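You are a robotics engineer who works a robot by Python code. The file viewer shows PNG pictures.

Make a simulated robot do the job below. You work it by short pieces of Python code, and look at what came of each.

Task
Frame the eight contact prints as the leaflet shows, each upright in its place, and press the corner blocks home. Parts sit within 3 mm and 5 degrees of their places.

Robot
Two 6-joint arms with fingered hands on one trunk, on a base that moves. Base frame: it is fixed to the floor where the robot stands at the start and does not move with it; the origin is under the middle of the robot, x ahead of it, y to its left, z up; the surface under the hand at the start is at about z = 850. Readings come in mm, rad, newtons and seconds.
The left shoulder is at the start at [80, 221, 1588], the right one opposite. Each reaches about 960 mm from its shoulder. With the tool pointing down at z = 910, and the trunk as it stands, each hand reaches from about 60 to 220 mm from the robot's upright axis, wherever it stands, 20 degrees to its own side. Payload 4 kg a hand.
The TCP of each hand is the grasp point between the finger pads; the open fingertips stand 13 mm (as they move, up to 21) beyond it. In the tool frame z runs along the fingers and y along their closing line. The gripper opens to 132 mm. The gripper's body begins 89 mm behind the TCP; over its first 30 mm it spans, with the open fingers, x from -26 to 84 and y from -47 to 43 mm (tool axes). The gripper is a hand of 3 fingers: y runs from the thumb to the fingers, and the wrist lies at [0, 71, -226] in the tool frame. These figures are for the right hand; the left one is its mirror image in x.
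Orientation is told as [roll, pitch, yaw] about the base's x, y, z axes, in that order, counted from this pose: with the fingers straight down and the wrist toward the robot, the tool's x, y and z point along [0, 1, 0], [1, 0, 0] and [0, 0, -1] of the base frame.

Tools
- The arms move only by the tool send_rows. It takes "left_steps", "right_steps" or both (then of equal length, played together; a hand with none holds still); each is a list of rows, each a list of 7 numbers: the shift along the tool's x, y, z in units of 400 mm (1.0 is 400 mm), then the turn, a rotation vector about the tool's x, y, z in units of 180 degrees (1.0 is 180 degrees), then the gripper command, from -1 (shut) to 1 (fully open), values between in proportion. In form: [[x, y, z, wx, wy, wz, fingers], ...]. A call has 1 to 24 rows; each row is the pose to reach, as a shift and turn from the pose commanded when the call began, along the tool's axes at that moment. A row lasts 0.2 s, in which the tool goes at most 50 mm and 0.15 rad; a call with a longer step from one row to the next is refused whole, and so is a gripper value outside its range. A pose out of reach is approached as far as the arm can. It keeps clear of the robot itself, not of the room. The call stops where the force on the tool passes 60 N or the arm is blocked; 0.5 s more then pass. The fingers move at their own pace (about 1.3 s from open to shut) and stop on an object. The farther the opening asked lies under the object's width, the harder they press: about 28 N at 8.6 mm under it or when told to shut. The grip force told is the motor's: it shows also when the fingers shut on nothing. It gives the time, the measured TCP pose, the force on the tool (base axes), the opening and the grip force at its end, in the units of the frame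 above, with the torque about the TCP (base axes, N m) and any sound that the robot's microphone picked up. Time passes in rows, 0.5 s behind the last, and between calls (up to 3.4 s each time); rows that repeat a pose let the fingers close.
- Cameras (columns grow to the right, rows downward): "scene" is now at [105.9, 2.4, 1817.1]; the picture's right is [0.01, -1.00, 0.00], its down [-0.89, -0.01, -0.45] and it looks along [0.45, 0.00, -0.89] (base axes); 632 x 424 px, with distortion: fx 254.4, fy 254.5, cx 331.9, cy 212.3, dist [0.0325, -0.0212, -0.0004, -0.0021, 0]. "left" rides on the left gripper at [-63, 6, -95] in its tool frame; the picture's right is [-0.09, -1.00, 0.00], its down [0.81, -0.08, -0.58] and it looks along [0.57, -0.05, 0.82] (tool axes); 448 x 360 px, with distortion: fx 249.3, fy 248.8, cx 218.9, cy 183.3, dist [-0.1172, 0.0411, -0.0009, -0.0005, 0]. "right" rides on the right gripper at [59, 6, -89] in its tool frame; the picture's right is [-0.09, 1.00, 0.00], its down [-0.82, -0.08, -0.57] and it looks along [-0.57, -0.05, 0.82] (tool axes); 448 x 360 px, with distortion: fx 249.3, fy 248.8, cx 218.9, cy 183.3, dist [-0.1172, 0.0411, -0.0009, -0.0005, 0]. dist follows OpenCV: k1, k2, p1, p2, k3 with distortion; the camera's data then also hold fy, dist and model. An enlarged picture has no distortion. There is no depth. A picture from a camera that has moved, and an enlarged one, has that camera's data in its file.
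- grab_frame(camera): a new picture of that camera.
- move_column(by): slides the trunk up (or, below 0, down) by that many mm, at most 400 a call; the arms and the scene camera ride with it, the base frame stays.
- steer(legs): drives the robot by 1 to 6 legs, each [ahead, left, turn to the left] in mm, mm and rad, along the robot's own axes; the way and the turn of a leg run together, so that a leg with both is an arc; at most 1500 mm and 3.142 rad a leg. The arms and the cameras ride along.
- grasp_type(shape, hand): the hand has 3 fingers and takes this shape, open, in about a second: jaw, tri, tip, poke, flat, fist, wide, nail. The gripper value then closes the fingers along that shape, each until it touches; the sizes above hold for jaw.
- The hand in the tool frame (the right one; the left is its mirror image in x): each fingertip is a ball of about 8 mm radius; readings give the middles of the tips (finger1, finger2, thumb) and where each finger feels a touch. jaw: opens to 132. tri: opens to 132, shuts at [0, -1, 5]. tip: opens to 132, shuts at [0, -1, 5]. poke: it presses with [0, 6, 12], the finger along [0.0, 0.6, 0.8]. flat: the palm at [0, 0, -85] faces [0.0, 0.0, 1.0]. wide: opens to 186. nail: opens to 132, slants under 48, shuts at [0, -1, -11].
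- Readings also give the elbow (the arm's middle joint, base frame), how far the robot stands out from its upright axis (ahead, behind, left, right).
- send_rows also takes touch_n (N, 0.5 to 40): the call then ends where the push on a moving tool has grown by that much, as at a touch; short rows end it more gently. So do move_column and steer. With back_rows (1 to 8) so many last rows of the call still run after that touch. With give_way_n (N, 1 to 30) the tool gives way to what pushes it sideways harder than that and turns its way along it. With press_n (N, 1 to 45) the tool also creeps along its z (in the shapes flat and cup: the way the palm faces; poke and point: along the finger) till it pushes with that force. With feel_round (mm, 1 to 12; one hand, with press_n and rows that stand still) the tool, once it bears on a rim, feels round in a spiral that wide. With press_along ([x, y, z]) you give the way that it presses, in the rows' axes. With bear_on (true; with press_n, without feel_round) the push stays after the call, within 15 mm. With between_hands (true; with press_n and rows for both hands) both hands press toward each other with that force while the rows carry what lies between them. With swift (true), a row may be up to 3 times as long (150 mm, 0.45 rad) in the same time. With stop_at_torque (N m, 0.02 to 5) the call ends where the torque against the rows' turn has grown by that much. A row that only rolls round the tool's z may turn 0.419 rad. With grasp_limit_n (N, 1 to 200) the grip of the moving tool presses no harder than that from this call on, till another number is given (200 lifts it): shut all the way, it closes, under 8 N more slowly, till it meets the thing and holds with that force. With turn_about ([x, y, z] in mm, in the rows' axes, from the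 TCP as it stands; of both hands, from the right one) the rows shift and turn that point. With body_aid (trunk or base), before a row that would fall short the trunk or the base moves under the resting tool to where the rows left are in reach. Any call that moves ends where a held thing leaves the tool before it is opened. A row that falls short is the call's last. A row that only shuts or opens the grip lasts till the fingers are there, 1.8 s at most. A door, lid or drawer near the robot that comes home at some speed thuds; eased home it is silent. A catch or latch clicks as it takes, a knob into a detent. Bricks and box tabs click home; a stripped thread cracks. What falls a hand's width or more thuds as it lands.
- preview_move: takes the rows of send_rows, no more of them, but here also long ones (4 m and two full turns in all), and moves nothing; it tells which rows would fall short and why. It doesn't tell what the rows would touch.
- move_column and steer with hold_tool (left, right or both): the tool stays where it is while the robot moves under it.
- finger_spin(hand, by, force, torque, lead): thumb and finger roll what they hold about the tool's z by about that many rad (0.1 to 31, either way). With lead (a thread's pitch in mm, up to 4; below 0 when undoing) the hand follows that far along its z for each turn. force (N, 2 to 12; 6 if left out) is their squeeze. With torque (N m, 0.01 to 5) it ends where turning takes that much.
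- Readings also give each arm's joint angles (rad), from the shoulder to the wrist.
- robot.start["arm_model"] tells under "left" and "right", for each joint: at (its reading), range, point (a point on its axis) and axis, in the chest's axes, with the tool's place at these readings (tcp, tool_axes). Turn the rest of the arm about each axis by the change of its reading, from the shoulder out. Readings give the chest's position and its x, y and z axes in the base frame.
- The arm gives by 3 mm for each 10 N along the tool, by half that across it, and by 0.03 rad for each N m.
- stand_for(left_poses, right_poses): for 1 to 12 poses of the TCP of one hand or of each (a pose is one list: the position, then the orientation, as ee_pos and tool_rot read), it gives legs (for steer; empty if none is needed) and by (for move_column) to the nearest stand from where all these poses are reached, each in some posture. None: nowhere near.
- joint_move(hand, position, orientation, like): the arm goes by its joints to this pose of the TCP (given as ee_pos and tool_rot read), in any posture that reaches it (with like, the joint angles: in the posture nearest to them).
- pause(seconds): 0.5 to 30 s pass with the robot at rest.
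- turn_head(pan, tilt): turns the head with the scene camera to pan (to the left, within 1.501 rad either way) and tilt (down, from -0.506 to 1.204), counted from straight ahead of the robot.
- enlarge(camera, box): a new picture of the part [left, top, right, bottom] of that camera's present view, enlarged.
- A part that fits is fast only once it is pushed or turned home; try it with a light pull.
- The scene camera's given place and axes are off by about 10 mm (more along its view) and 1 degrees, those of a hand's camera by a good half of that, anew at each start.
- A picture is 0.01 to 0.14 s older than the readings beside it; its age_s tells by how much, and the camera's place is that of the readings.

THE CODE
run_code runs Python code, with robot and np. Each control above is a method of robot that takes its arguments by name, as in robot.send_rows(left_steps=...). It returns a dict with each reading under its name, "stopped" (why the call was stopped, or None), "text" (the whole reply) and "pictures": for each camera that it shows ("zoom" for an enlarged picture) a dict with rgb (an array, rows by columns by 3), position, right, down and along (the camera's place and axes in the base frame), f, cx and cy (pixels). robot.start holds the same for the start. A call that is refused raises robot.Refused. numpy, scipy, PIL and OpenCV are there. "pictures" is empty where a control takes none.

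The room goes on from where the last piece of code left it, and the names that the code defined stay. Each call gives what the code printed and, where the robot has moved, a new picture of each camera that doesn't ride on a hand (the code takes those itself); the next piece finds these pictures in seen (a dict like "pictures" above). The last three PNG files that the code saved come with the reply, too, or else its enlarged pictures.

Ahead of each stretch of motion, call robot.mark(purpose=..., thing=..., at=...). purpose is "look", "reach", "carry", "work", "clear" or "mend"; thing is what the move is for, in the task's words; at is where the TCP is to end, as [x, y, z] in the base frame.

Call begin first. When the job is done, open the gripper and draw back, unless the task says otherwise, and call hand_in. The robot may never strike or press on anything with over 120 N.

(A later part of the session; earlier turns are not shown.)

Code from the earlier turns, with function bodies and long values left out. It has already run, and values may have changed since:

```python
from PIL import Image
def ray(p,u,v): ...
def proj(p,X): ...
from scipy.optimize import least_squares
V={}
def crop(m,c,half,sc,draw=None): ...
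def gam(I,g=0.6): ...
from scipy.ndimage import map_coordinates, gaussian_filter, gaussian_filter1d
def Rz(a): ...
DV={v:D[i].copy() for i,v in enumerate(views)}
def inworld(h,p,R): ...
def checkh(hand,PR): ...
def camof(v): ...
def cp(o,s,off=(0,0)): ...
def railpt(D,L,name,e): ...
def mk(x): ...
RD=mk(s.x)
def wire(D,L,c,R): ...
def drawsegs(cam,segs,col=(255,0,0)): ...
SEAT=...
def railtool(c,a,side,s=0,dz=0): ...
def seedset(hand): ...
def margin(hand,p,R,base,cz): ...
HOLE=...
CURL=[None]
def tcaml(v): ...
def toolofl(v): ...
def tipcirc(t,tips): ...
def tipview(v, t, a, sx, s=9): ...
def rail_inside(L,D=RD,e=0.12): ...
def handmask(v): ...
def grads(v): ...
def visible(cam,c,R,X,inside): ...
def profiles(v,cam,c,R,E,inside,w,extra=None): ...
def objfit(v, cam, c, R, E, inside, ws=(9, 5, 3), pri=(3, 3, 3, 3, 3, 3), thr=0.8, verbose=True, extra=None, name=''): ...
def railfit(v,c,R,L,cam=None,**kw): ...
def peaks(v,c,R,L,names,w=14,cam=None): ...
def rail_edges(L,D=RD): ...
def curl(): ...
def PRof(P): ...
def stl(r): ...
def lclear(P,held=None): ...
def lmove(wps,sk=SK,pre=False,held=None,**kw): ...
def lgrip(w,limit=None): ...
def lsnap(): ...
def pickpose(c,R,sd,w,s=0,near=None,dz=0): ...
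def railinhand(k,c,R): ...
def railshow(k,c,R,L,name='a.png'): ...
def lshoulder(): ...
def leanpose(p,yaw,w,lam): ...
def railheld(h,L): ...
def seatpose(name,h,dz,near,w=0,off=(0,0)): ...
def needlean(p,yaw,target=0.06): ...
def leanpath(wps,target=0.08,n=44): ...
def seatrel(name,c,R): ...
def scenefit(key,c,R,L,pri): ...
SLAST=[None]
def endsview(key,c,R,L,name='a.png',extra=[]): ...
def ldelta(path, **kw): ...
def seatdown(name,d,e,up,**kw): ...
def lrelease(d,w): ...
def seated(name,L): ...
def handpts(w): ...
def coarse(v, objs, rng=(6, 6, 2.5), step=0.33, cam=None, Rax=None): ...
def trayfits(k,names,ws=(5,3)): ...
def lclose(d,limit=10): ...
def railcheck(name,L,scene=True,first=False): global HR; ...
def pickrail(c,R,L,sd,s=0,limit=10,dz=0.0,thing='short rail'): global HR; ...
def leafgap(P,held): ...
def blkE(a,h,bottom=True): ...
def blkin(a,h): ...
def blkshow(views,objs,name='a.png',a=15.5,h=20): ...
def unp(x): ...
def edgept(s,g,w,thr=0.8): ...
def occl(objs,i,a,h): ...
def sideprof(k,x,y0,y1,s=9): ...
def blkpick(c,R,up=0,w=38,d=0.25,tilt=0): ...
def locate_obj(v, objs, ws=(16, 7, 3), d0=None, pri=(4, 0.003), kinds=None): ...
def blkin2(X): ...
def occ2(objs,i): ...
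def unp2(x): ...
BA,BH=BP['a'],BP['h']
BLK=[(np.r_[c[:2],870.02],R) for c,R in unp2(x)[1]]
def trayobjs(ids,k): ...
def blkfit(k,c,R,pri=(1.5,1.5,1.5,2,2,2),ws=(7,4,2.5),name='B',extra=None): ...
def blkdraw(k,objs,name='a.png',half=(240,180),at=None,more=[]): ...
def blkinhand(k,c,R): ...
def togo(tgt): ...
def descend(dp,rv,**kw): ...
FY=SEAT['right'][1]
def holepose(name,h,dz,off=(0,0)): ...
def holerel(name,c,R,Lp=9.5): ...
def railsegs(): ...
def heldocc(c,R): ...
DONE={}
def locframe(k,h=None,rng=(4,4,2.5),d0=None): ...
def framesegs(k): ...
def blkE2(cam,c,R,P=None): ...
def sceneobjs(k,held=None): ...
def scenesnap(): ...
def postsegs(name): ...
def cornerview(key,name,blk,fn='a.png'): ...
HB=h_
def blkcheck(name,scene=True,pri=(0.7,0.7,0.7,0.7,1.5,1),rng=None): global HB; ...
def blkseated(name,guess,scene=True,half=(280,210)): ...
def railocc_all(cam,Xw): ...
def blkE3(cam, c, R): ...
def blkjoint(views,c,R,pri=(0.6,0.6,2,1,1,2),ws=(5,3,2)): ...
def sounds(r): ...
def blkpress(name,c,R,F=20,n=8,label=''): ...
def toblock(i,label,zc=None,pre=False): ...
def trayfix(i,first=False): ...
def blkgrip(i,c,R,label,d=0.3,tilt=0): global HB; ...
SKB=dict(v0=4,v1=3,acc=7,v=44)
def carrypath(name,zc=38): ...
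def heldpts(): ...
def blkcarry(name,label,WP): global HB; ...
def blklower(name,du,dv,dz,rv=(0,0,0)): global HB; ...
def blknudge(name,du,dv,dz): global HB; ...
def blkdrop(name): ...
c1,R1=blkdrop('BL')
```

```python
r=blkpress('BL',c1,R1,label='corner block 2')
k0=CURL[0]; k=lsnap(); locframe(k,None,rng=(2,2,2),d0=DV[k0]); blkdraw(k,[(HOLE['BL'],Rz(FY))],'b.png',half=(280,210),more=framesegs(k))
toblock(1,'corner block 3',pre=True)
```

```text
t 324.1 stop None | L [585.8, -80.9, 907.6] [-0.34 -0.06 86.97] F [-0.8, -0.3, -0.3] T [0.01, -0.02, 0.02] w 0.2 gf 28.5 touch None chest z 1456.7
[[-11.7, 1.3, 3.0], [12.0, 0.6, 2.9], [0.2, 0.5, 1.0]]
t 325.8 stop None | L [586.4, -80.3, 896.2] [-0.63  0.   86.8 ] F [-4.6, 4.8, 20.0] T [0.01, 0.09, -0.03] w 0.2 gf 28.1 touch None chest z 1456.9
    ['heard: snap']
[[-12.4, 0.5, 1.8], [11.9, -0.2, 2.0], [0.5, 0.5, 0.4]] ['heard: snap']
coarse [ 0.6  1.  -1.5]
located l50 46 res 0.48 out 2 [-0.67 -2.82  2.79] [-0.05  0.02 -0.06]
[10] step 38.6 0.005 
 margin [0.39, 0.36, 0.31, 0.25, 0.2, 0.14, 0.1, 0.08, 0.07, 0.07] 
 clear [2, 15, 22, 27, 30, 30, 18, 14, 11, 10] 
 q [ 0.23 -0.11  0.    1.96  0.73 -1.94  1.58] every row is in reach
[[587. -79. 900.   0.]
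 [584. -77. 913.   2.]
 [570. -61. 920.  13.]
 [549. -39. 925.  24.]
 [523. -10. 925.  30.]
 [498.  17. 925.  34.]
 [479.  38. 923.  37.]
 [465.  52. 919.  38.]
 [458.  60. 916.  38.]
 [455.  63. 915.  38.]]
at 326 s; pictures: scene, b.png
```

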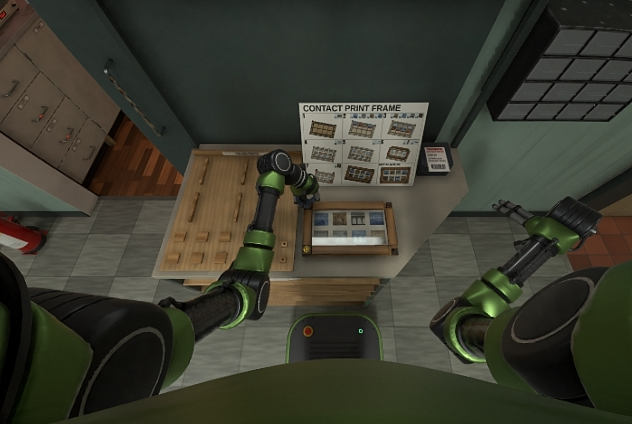

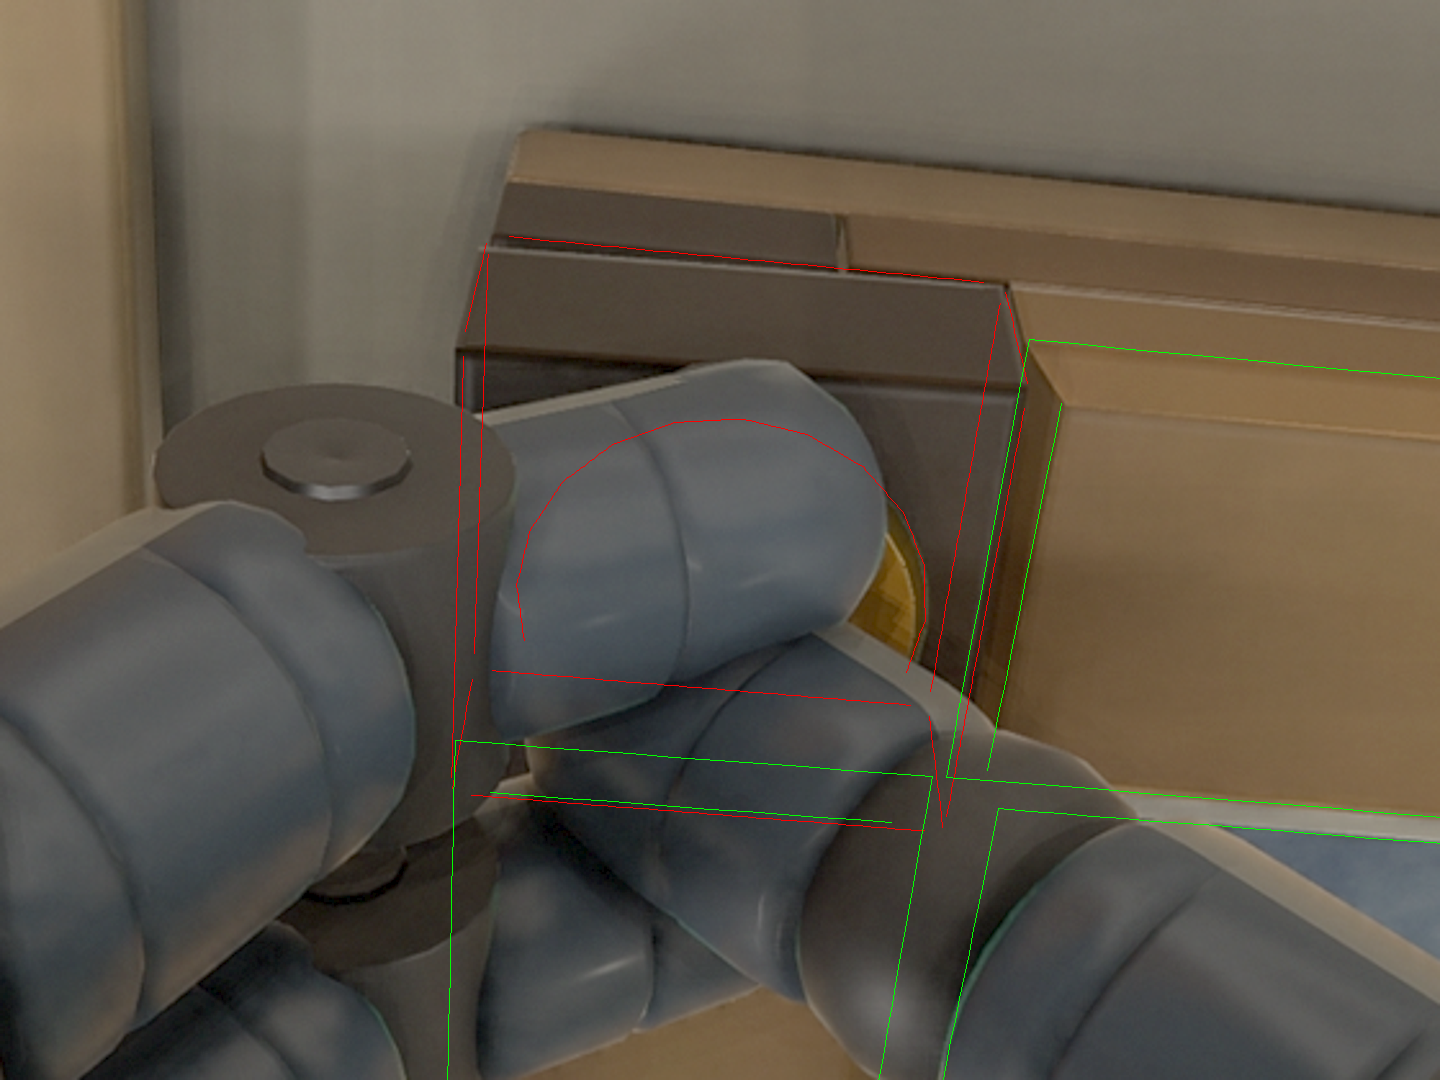

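```python
print(RD, SEAT['left'][0][2]+RD['hb'])
for v in ('l43','l44','l45','l46','l49','l50'):
    q=proj(camof(v),HOLE['FL']+[0,0,10])[0]; print(v,np.round(q),V[v]['rgb'].shape)
def cview(key,name,half=60,sc=6,dz=4):
    q=proj(camof(key),HOLE[name]+[0,0,dz])[0]; return gam(crop(V[key],q,(half,int(half*0.75)),360/half))
W=Image.new('RGB',(1440,1080))
for i,(v,P_) in enumerate([('l49',HOLE['BL']+Rz(FY)@[15.5,0,0]),('l50',HOLE['BL']+Rz(FY)@[15.5,0,0]),('s28',HOLE['FL']+Rz(FY)@[-15.5,0,0]),('s35',HOLE['FL']+Rz(FY)@[-15.5,0,0])]):
    q=proj(camof(v),P_)[0]; h_=160 if v[0]=='l' else 72; W.paste(gam(crop(V[v],q,(h_,int(h_*0.75)),360/h_)),(720*(i%2),540*(i//2)))
W.save('a.png')
```

```text
{'wb': 10.25, 'wl': 20.65, 'hb': 8.6, 'H': 19.8, 'c': 2.55, 't': 9.75, 'gw': 2.55, 'gh': 4.5, 'Ls': 78.2, 'S1u': np.float64(-1.9641972907766747), 'S1v': np.float64(-277.7392705977476), 'S2u': np.float64(156.65101214250782), 'S2v': np.float64(-277.6542183278033), 'L2u': np.float64(93.5516858490289), 'L2v': np.float64(-225.38686516672732), 'a': np.float64(0.04900095303331246), 'a2': np.float64(0.0229881538600156), 'Ll': 138.85} 872.0
l43 [1197.  726.] (1350, 1685, 3)
l44 [1251.  816.] (1350, 1685, 3)
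l45 [ 744. 1132.] (1350, 1685, 3)
l46 [ 746. 1156.] (1350, 1685, 3)
l49 [ 748. 1159.] (1350, 1685, 3)
l50 [ 749. 1159.] (1350, 1685, 3)
at 326 s; pictures: a.png
```

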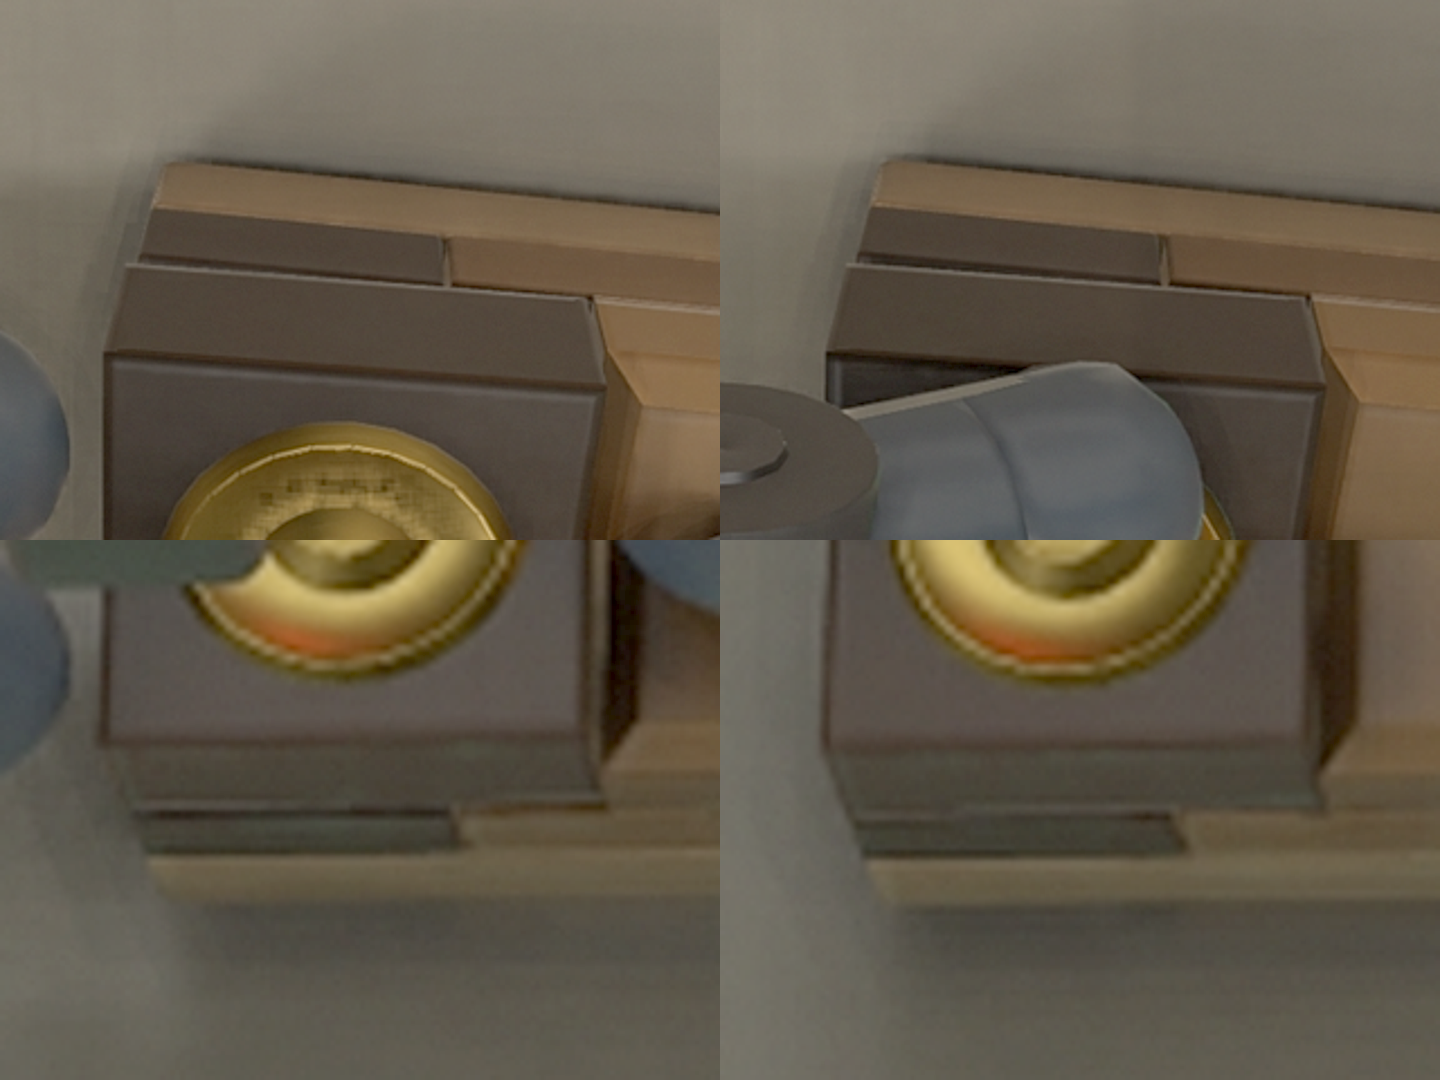

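```python
for views in (['l49','s35'],['l46','s32'],['l43','s30']):
    for g_ in (0,1.1):
        c2,R2=blkjoint(views,HOLE['FL']+[0,0,g_],Rz(FY),pri=(0.6,0.6,2,0.5,0.5,1)); holerel('FL',c2,R2)
c2,R2=blkjoint(['l49','s35'],HOLE['FL']+[0,0,0.5],Rz(FY),pri=(0.6,0.6,2,0.5,0.5,1))
W=Image.new('RGB',(1440,1080))
for i,v in enumerate(['l49','l43']):
    q=proj(camof(v),HOLE['FL']+[0,0,8])[0]; h_=90 if i==0 else 200
    segs=[(c2+R2@A,c2+R2@B) for A,B,_ in blkE(BA,BH)]
    W.paste(gam(crop(V[v],q,(h_,int(h_*0.75)),360/h_)),(0,540*i)); W.paste(gam(crop(V[v],q,(h_,int(h_*0.75)),360/h_,drawsegs(camof(v),segs)+drawsegs(camof(v),framesegs(v),(0,255,0)))),(720,540*i))
W.save('a.png')
```

```text
joint {'l49': 18, 's35': 22} res 0.73 out 6 sd [0.1  0.1  0.08 0.38 0.32 0.37]
  vs hole FL: u 0.05 v 0.06 up -0.75 | peg tip u -0.04 v 0.04 | tilt -0.10 0.59 yaw 0.36
joint {'l49': 20, 's35': 22} res 0.62 out 3 sd [0.1  0.1  0.07 0.35 0.29 0.28]
  vs hole FL: u -0.48 v -0.15 up 1.21 | peg tip u -0.49 v -0.16 | tilt -0.08 0.06 yaw 0.25
joint {'l46': 19, 's32': 22} res 0.75 out 5 sd [0.1  0.1  0.08 0.38 0.33 0.33]
  vs hole FL: u 0.18 v 0.19 up -0.74 | peg tip u 0.18 v 0.17 | tilt -0.13 -0.03 yaw 0.35
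joint {'l46': 20, 's32': 22} res 0.76 out 4 sd [0.1  0.09 0.07 0.35 0.29 0.28]
  vs hole FL: u -0.46 v 0.02 up 1.36 | peg tip u -0.46 v 0.03 | tilt 0.03 0.02 yaw 0.40
joint {'l43': 19, 's30': 22} res 0.8 out 5 sd [0.1  0.08 0.09 0.28 0.33 0.34]
  vs hole FL: u -0.22 v -0.38 up 1.39 | peg tip u -0.29 v -0.42 | tilt -0.26 0.43 yaw 0.31
joint {'l43': 19, 's30': 22} res 0.8 out 4 sd [0.1  0.08 0.09 0.28 0.33 0.34]
  vs hole FL: u -0.22 v -0.37 up 1.39 | peg tip u -0.29 v -0.42 | tilt -0.25 0.43 yaw 0.31
joint {'l49': 20, 's35': 22} res 0.61 out 3 sd [0.1  0.1  0.07 0.35 0.29 0.28]
at 326 s; pictures: a.png
```

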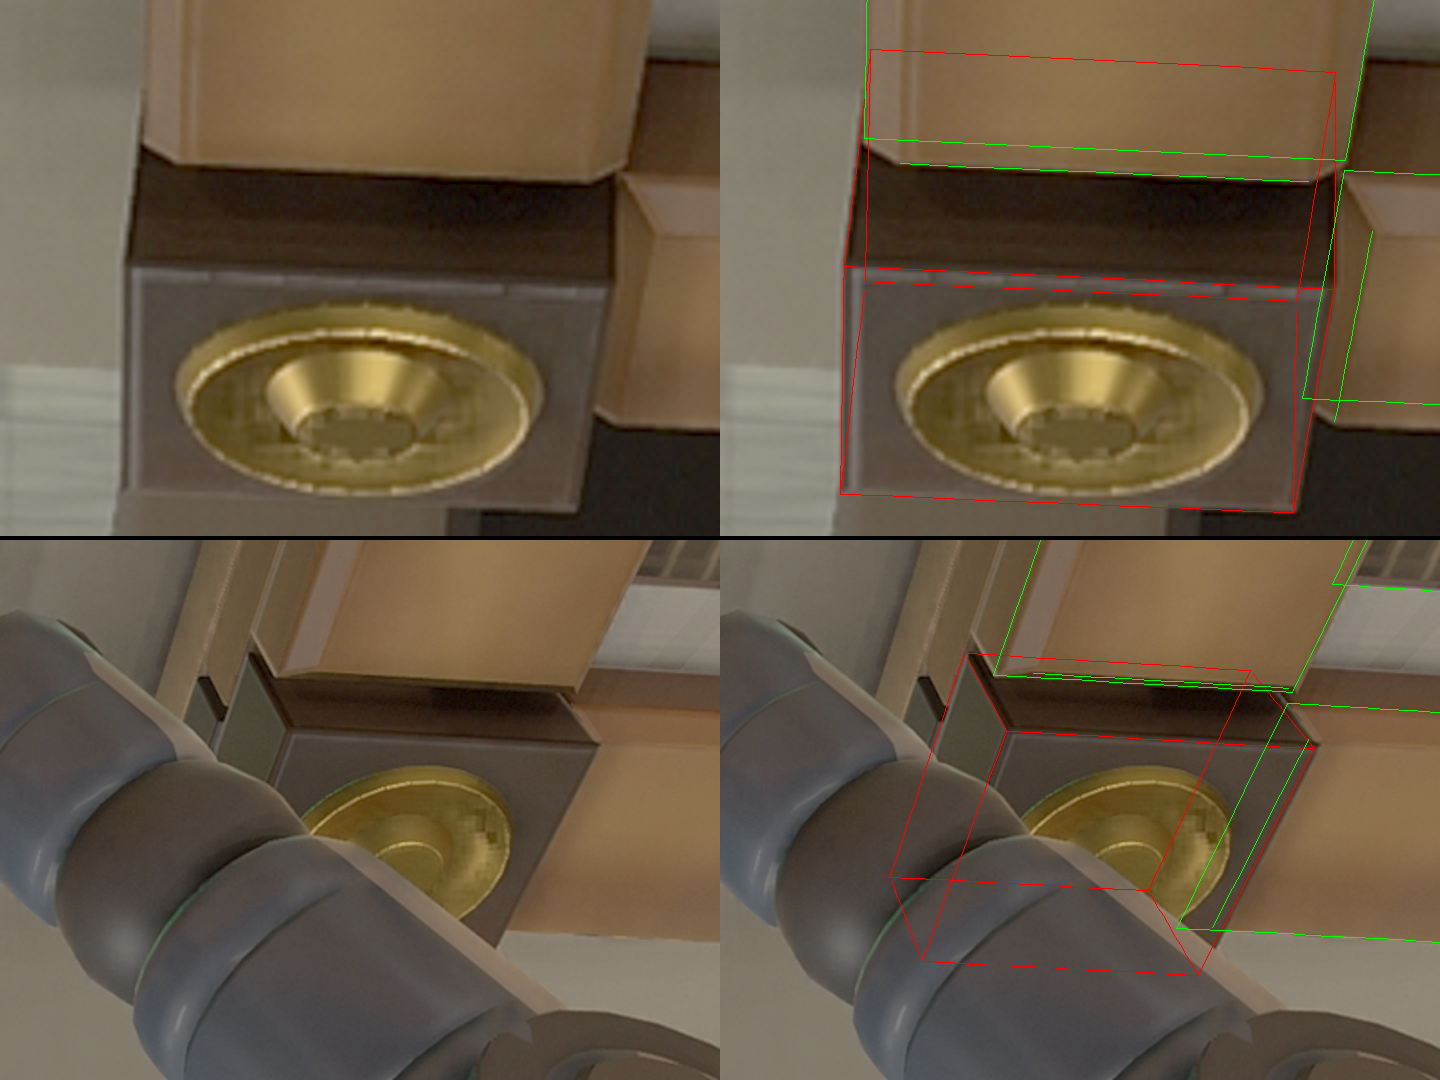

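```python
def circfit(views,c,r0=3.5,ws=(8,4,2.5)):
    x=np.r_[c,r0]; CM={v:camof(v) for v in views}; th=np.linspace(0,2*np.pi,32,endpoint=False); U=np.c_[np.cos(th),np.sin(th),0*th]
    for w in ws:
        em=[]
        for v in views:
            img,M=grads(v); q=proj(CM[v],x[:3]+U*x[3]); t=np.roll(q,-1,0)-np.roll(q,1,0); n=np.c_[t[:,1],-t[:,0]]; n/=np.linalg.norm(n,axis=1)[:,None]; n*=np.sign(((q-q.mean(0))*n).sum(1))[:,None]
            ww=w*(0.5 if v[0]=='s' else 1); s=np.arange(-ww-1,ww+1.01,0.25)
            for j in range(32):
                pp=q[j]+s[:,None]*n[j]; g=np.gradient(map_coordinates(img.mean(2),[pp[:,1],pp[:,0]],order=1)); k_=np.argmax(g*np.exp(-0.5*(s/ww)**2)); em.append((v,j,pp[k_],n[j]))
        f=lambda y:np.array([(proj(CM[v],y[:3]+U[j]*y[3])[0]-p)@n for v,j,p,n in em])
        x=least_squares(f,x,loss='cauchy',f_scale=0.7).x
    print(views,np.round(x,2),'res',round(1.48*np.median(abs(f(x))),2)); return x
for vs in (['l44','s35'],['l43','s30'],['l44','s30']): circfit(vs,np.r_[BLK[3][0][:2],869.6])
for vs in (['l36','s25'],['l37','s25'],['l38','s25']): circfit(vs,HOLE['FL']+[0,0,0.3])
circfit(['l35','s23'],HOLE['FR']+[0,0,0.3]); circfit(['l35','s25'],HOLE['FR']+[0,0,0.3]); print(HOLE)
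```

```text
['l44', 's35'] [398.77  10.8  871.76   3.6 ] res 0.39
['l43', 's30'] [398.58  10.86 872.31   3.56] res 0.44
['l44', 's30'] [398.77  10.8  871.76   3.6 ] res 0.39
['l36', 's25'] [417.44 -69.68 872.74   3.48] res 0.38
['l37', 's25'] [417.48 -69.75 872.78   3.45] res 0.32
['l38', 's25'] [417.52 -69.69 872.62   3.45] res 0.31
['l35', 's23'] [ 398.02 -359.82  872.41    3.47] res 0.09
['l35', 's25'] [ 398.06 -359.81  872.46    3.47] res 0.08
{'FR': array([ 398.15, -359.94,  872.3 ]), 'BR': array([ 566.76, -371.34,  872.3 ]), 'BL': array([586.39, -81.  , 872.3 ]), 'FL': array([417.78, -69.61, 872.3 ])}
at 326 s; pictures: none, as the robot has not moved
```

```python
W=Image.new('RGB',(1440,1080)); th=np.linspace(0,2*np.pi,25)
def circ(c,r): C=[np.array(c)+[r*np.cos(t),r*np.sin(t),0] for t in th]; return list(zip(C[:-1],C[1:]))
for i,v in enumerate(['l44','l43','s35','s24']):
    cm=camof(v); q=proj(cm,np.r_[BLK[3][0][:2],868])[0]; h_=130 if v[0]=='l' else 70; print(v,q,V[v]['rgb'].shape)
    W.paste(gam(crop(V[v],q,(h_,int(h_*0.75)),360/h_,drawsegs(cm,circ([398.77,10.8,871.76],3.6))+drawsegs(cm,circ(np.r_[BLK[3][0][:2],869.6],3.6),(0,255,0)))),(720*(i%2),540*(i//2)))
W.save('a.png')
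```

```text
l44 [776.   842.85] (1350, 1685, 3)
l43 [778.41 762.31] (1350, 1685, 3)
s35 [-76.11 712.69] (763, 1222, 3)
s24 [247.27 596.9 ] (734, 1232, 3)
at 326 s; pictures: a.png
```

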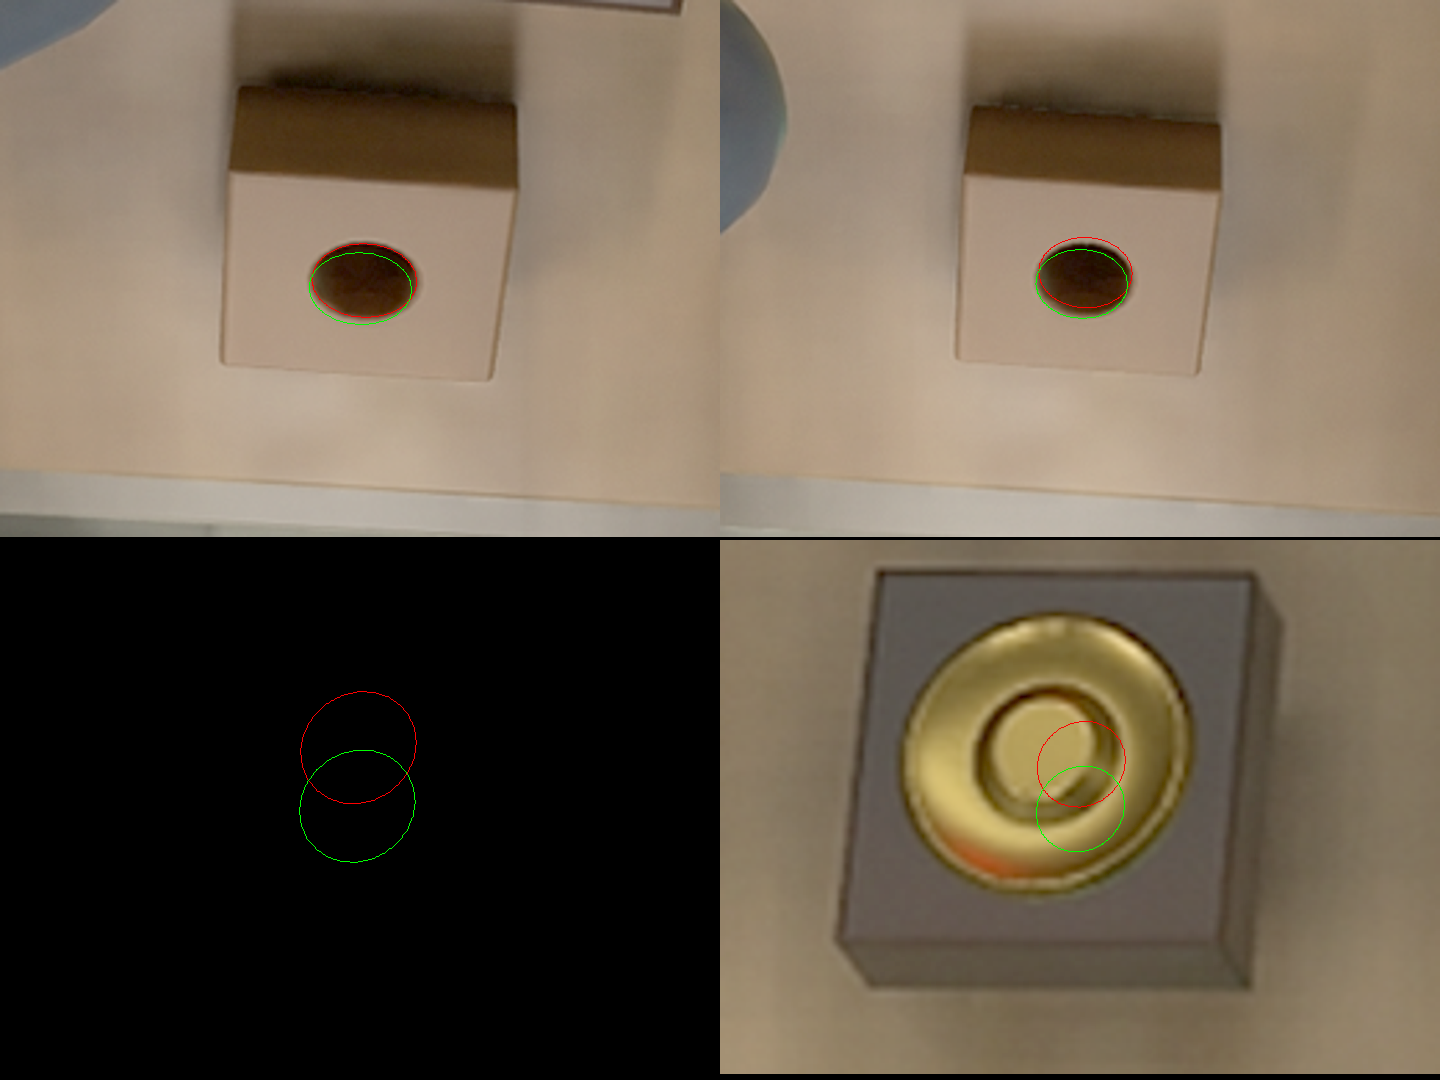

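```python
DONE['FL']=(HOLE['FL']+[-0.3,0,1.1],Rz(FY)); DONE['BL']=(HOLE['BL']+[0,0,1.1],Rz(FY))
for n_ in HOLE:
    x_=circfit(['s25'],HOLE[n_]+[0,0,0.3]); o,dd=ray(camof('s25'),*proj(camof('s25'),x_[:3])[0]); X=o+dd*(872.6-o[2])/dd[2]; print(n_,np.round(Rz(FY).T@(X-HOLE[n_]),2))
c,R,HB0=toblock(1,'corner block 3'); dp,rv=togo(blkpick(c,R,d=0.3))
```

```text
['s25'] [ 3163.22 -2708.1  -7896.83    39.44] res 0.01
FR [-0.16  0.16  0.3 ]
['s25'] [ 554.73 -364.7   895.47    3.25] res 0.05
BR [-0.15  0.19  0.3 ]
['s25'] [904.6  -39.81 287.25   5.77] res 0.02
BL [-0.19 -0.2   0.3 ]
['s25'] [ 341.01  -88.85 1098.4     2.54] res 0.07
FL [-0.18 -0.17  0.3 ]
t 328.3 stop None | L [454.2, 60.4, 909.9] [ 0.    0.06 85.77] F [-0.4, 0.2, 0.0] T [0.0, 0.01, 0.0] w 37.9 gf 0.1 touch None chest z 1456.2
coarse [-1.  -1.  -0.5]
located l51 69 res 0.5 out 7 [ 0.28 -1.22  1.32] [-0.01  0.02  0.03]
fit B l51 {'top': 15, 'ver': 2, 'bot': 5, 'ros': 13} res 0.32 out 3 dx [ 0.03 -0.01  0.16 -0.08  0.2  -0.53] sd [0.11 0.06 0.17 0.25 0.21 0.2 ]
  pinch centre vs block top [-0.05 -1.32 22.33] tool in block [-0.14  0.06 90.7 ]
to go [  0.03   1.27 -22.63] [ 0.13 -0.07 -0.71]
at 328 s; pictures: scene, a.png
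```

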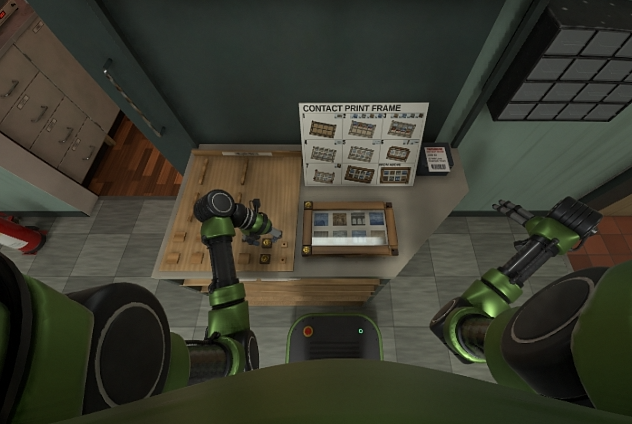

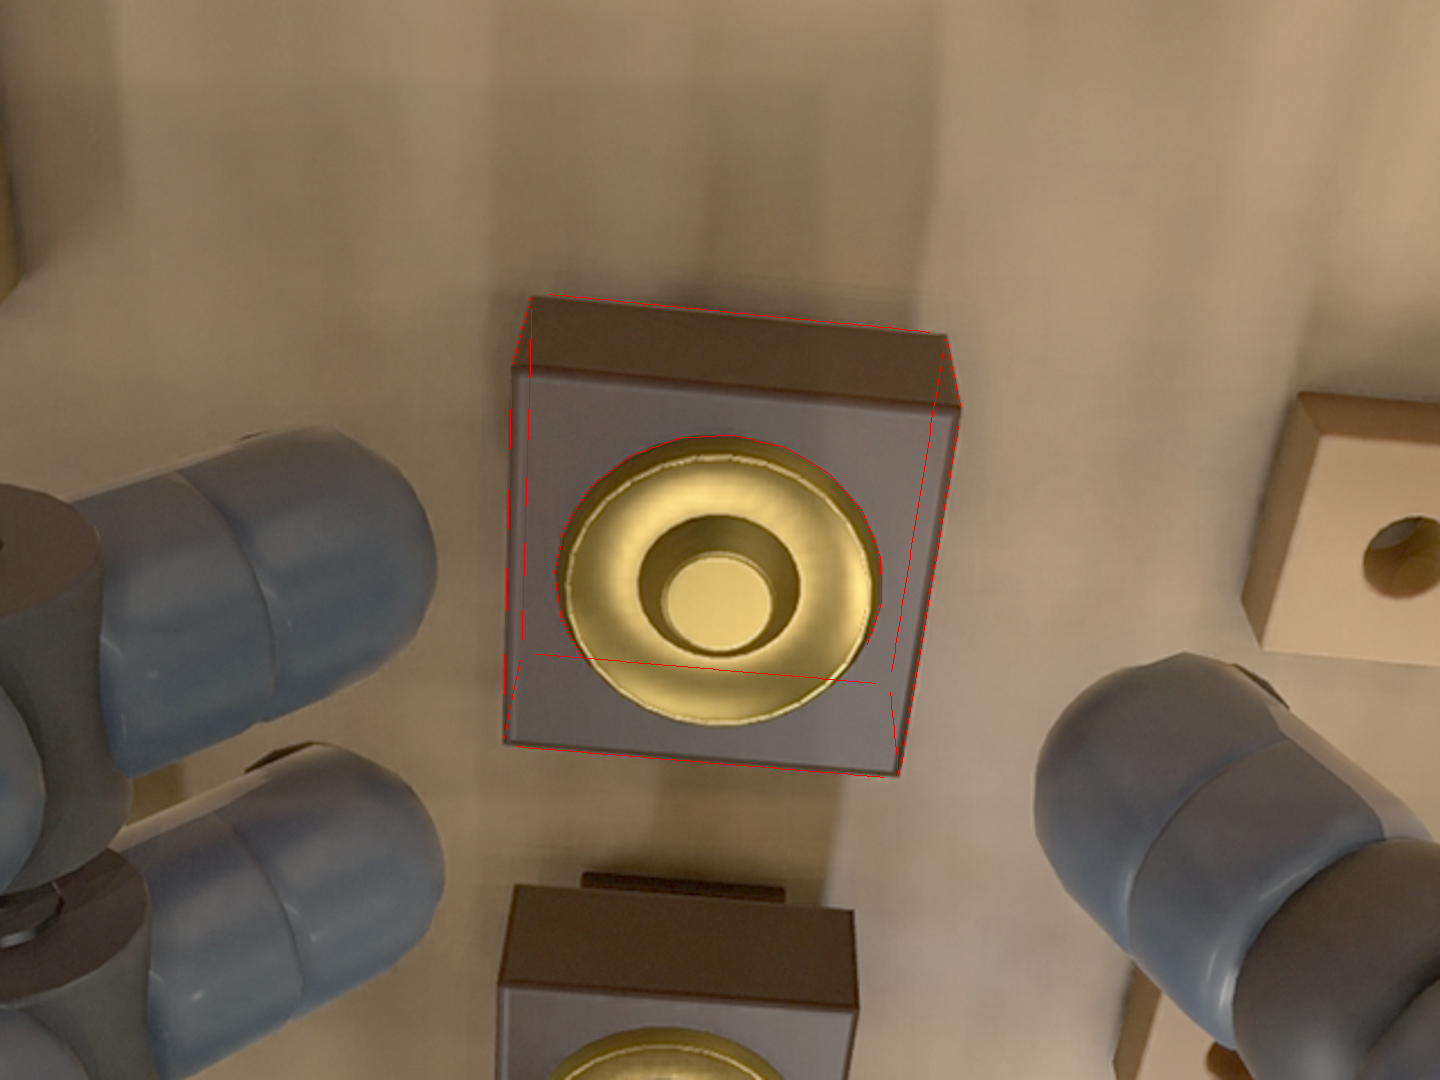

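```python
for i in (1,2):
    for t in (0,-3):
        tg=blkpick(*(BLK[i] if i==2 else (c,R)),d=0,tilt=t); print(i,t,tg,checkh('left',PRof([tg])))
for n_ in ('BR','FR'):
    tg=blkpick(HOLE[n_]+[0,0,7],Rz(FY),d=0,tilt=-3); print(n_,checkh('left',PRof([tg])))
```

```text
1 0 [455.42  62.81 888.43   0.     0.    85.09  38.  ] (array([0.12]), array([ 0.24, -0.13,  0.  ,  1.9 ,  0.72, -1.89,  1.52]))
1 -3 [455.41  62.61 888.46   0.    -3.    85.09  38.  ] (array([0.13]), array([ 0.2 , -0.13,  0.  ,  1.92,  0.67, -1.87,  1.53]))
2 0 [400.69  67.52 888.27   0.     0.    84.15  38.  ] (array([0.09]), array([ 0.28, -0.27,  0.  ,  2.03,  0.71, -1.92,  1.46]))
2 -3 [400.67  67.32 888.3    0.    -3.    84.15  38.  ] (array([0.11]), array([ 0.24, -0.27,  0.  ,  2.05,  0.66, -1.9 ,  1.48]))
BR (array([0.83]), array([-0.66,  0.61,  0.  ,  0.94,  0.54, -1.18,  2.12]))
FR (array([0.57]), array([-0.88,  0.23,  0.  ,  1.53,  0.41, -1.26,  2.43]))
at 328 s; pictures: none, as the robot has not moved
```

```python
c1,R1=blkgrip(1,c,R,'corner block 3',d=0.0,tilt=-3)
def tipheights(k,c,R):
    p,Rt=toolofl(k); print('  ball heights over block top: fingers %.2f thumb %.2f'%tuple((R.T@(p+Rt@t-c))[2]-BH for t in ([0,21.3,3.9],[0,-22.3,2.65])))
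tipheights(CURL[0],c1,R1)
WP=carrypath('BR',zc=42); P=lmove(WP,sk=SKB,pre=True,held=heldpts()); print(np.round(P[:,:3]-[0,0,WP[0][2]],1)); print(leafgap(P,heldpts()))
```

```text
to go [  0.02   1.06 -22.3 ] [ 3.13 -0.31 -0.71]
t 330.9 stop None | L [455.9, 62.9, 887.9] [ 0.17 -2.92 84.91] F [-0.8, 0.0, -0.1] T [0.04, 0.04, 0.01] w 28.5 gf 9.7 touch [[-12.0, 15.5, 5.1], [11.0, 14.6, 4.7], [-0.5, -14.7, 4.2]] chest z 1456.2
coarse [ 1.1 -0.2 -0.5]
located l52 55 res 1.09 out 12 [-1.42 -0.73  1.37] [-0.01 -0.05  0.13]
fit B l52 {'ver': 2, 'top': 6, 'bot': 5, 'ros': 10} res 0.6 out 3 dx [-0.31 -0.04 -0.96  0.11 -0.51 -0.7 ] sd [0.15 0.11 0.21 0.35 0.24 0.37]
  pinch centre vs block top [0.1  0.41 0.21] tool in block [ 0.59 -2.94 90.6 ]
  ball heights over block top: fingers 1.34 thumb 0.35
[18] step 41.5 0.003 
 margin [0.12, 0.1, 0.07, 0.08, 0.13, 0.19, 0.26, 0.32, 0.38, 0.43, 0.49, 0.55, 0.61, 0.66, 0.72, 0.77, 0.8, 0.81] 
 clear [-28, -18, -2, 10, 10, 20, 16, 16, 16, 16, 15, 15, 15, 15, 10, 2, -5, -8] 
 q [-0.65  0.61  0.    0.96  0.54 -1.2   2.14] every row is in reach
[[ 455.2   63.     3.8]
 [ 455.2   63.    14.1]
 [ 456.4   58.1   30.2]
 [ 461.2   39.5   41.9]
 [ 468.8   10.3   41.8]
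 [ 477.9  -25.3   41.6]
 [ 488.3  -65.4   41.4]
 [ 498.6 -105.6   41.2]
 [ 509.  -145.7   41. ]
 [ 519.3 -185.9   40.8]
 [ 529.7 -226.1   40.6]
 [ 540.1 -266.2   40.4]
 [ 549.  -300.9   40.2]
 [ 556.3 -329.2   40. ]
 [ 561.8 -350.4   34.9]
 [ 565.3 -364.2   27.5]
 [ 566.7 -369.6   20.2]
 [ 567.  -370.5   17.6]]
[213 217 221 215 200 186 173 161 149 136 124 112 101  93  84  76  71  69]
at 331 s; pictures: scene, a.png
```

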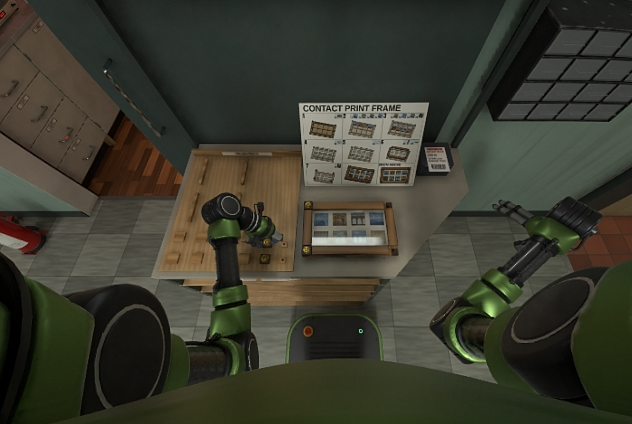

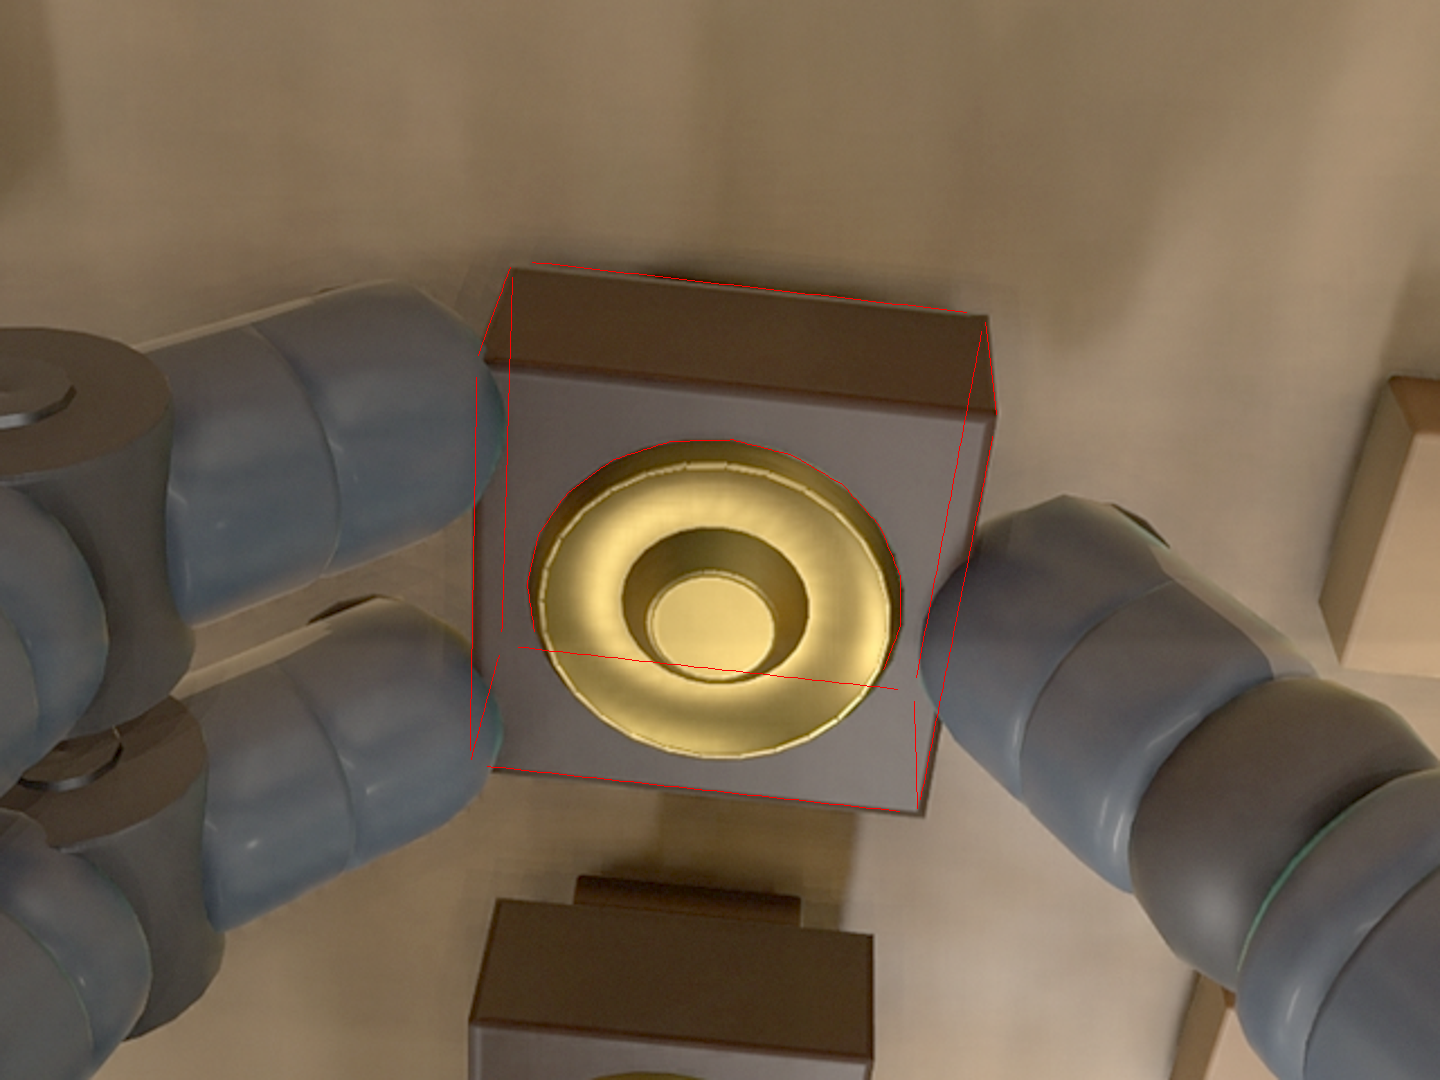

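```python
c1,R1=blkfit(CURL[0],c1+[0,0,0.8],R1,pri=(0.7,0.7,0.25,0.3,0.3,1),ws=(2.5,2)); HB=blkinhand(CURL[0],c1,R1); tipheights(CURL[0],c1,R1)
WP=carrypath('BR',zc=42)
c1,R1,d,e=blkcarry('BR','corner block 3 to the back right corner',WP); tipheights(CURL[0],c1,R1)
c2,R2=blkjoint([CURL[0],SLAST[0]],c1,R1,pri=(0.6,0.6,0.6,0.5,0.5,1)); holerel('BR',c2,R2)
```

```text
fit B l52 {'ver': 2, 'top': 4, 'bot': 5, 'ros': 10} res 0.36 out 2 dx [ 0.2  -0.06  0.01 -0.1   0.55  0.11] sd [0.11 0.08 0.15 0.27 0.2  0.31]
  pinch centre vs block top [-0.23  0.44 -0.59] tool in block [ 0.05 -3.03 90.52]
  ball heights over block top: fingers 0.57 thumb -0.49
t 335.1 stop None | L [566.2, -372.4, 903.9] [-0.06 -3.04 86.69] F [0.3, -0.5, -0.5] T [0.0, -0.01, 0.01] w 28.4 gf 10.4 touch [[-12.4, 16.3, 5.8], [11.5, 16.0, 5.2], [-0.5, -14.8, 3.8]] chest z 1456.5
coarse [-0.4  0.3 -1. ]
located l53 28 res 0.22 out 3 [ 0.47 -1.66  2.38] [0.04 0.11 0.03]
fit B l53 {'ver': 2, 'top': 6, 'bot': 5, 'ros': 10} res 0.25 out 0 dx [ 0.49  0.04  0.07 -0.4  -0.38  0.3 ] sd [0.12 0.12 0.17 0.43 0.22 0.32]
  vs hole BR: u 0.28 v -0.59 up 14.03 | peg tip u 0.33 v -0.64 | tilt -0.30 -0.33 yaw 0.25
  pinch centre vs block top [-0.63  0.3  -0.66] tool in block [ 0.43 -3.43 90.2 ]
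located s36 8 res 0.26 out 1 [-0.44 -0.66 -0.18] [ 0.14  0.02 -0.03]
  ball heights over block top: fingers 0.65 thumb -0.71
joint {'l53': 23, 's36': 22} res 0.47 out 1 sd [0.06 0.1  0.07 0.33 0.19 0.25]
  vs hole BR: u 0.06 v -0.68 up 13.70 | peg tip u 0.10 v -0.78 | tilt -0.60 -0.22 yaw 0.37
at 335 s; pictures: scene, b.png, a.png
```

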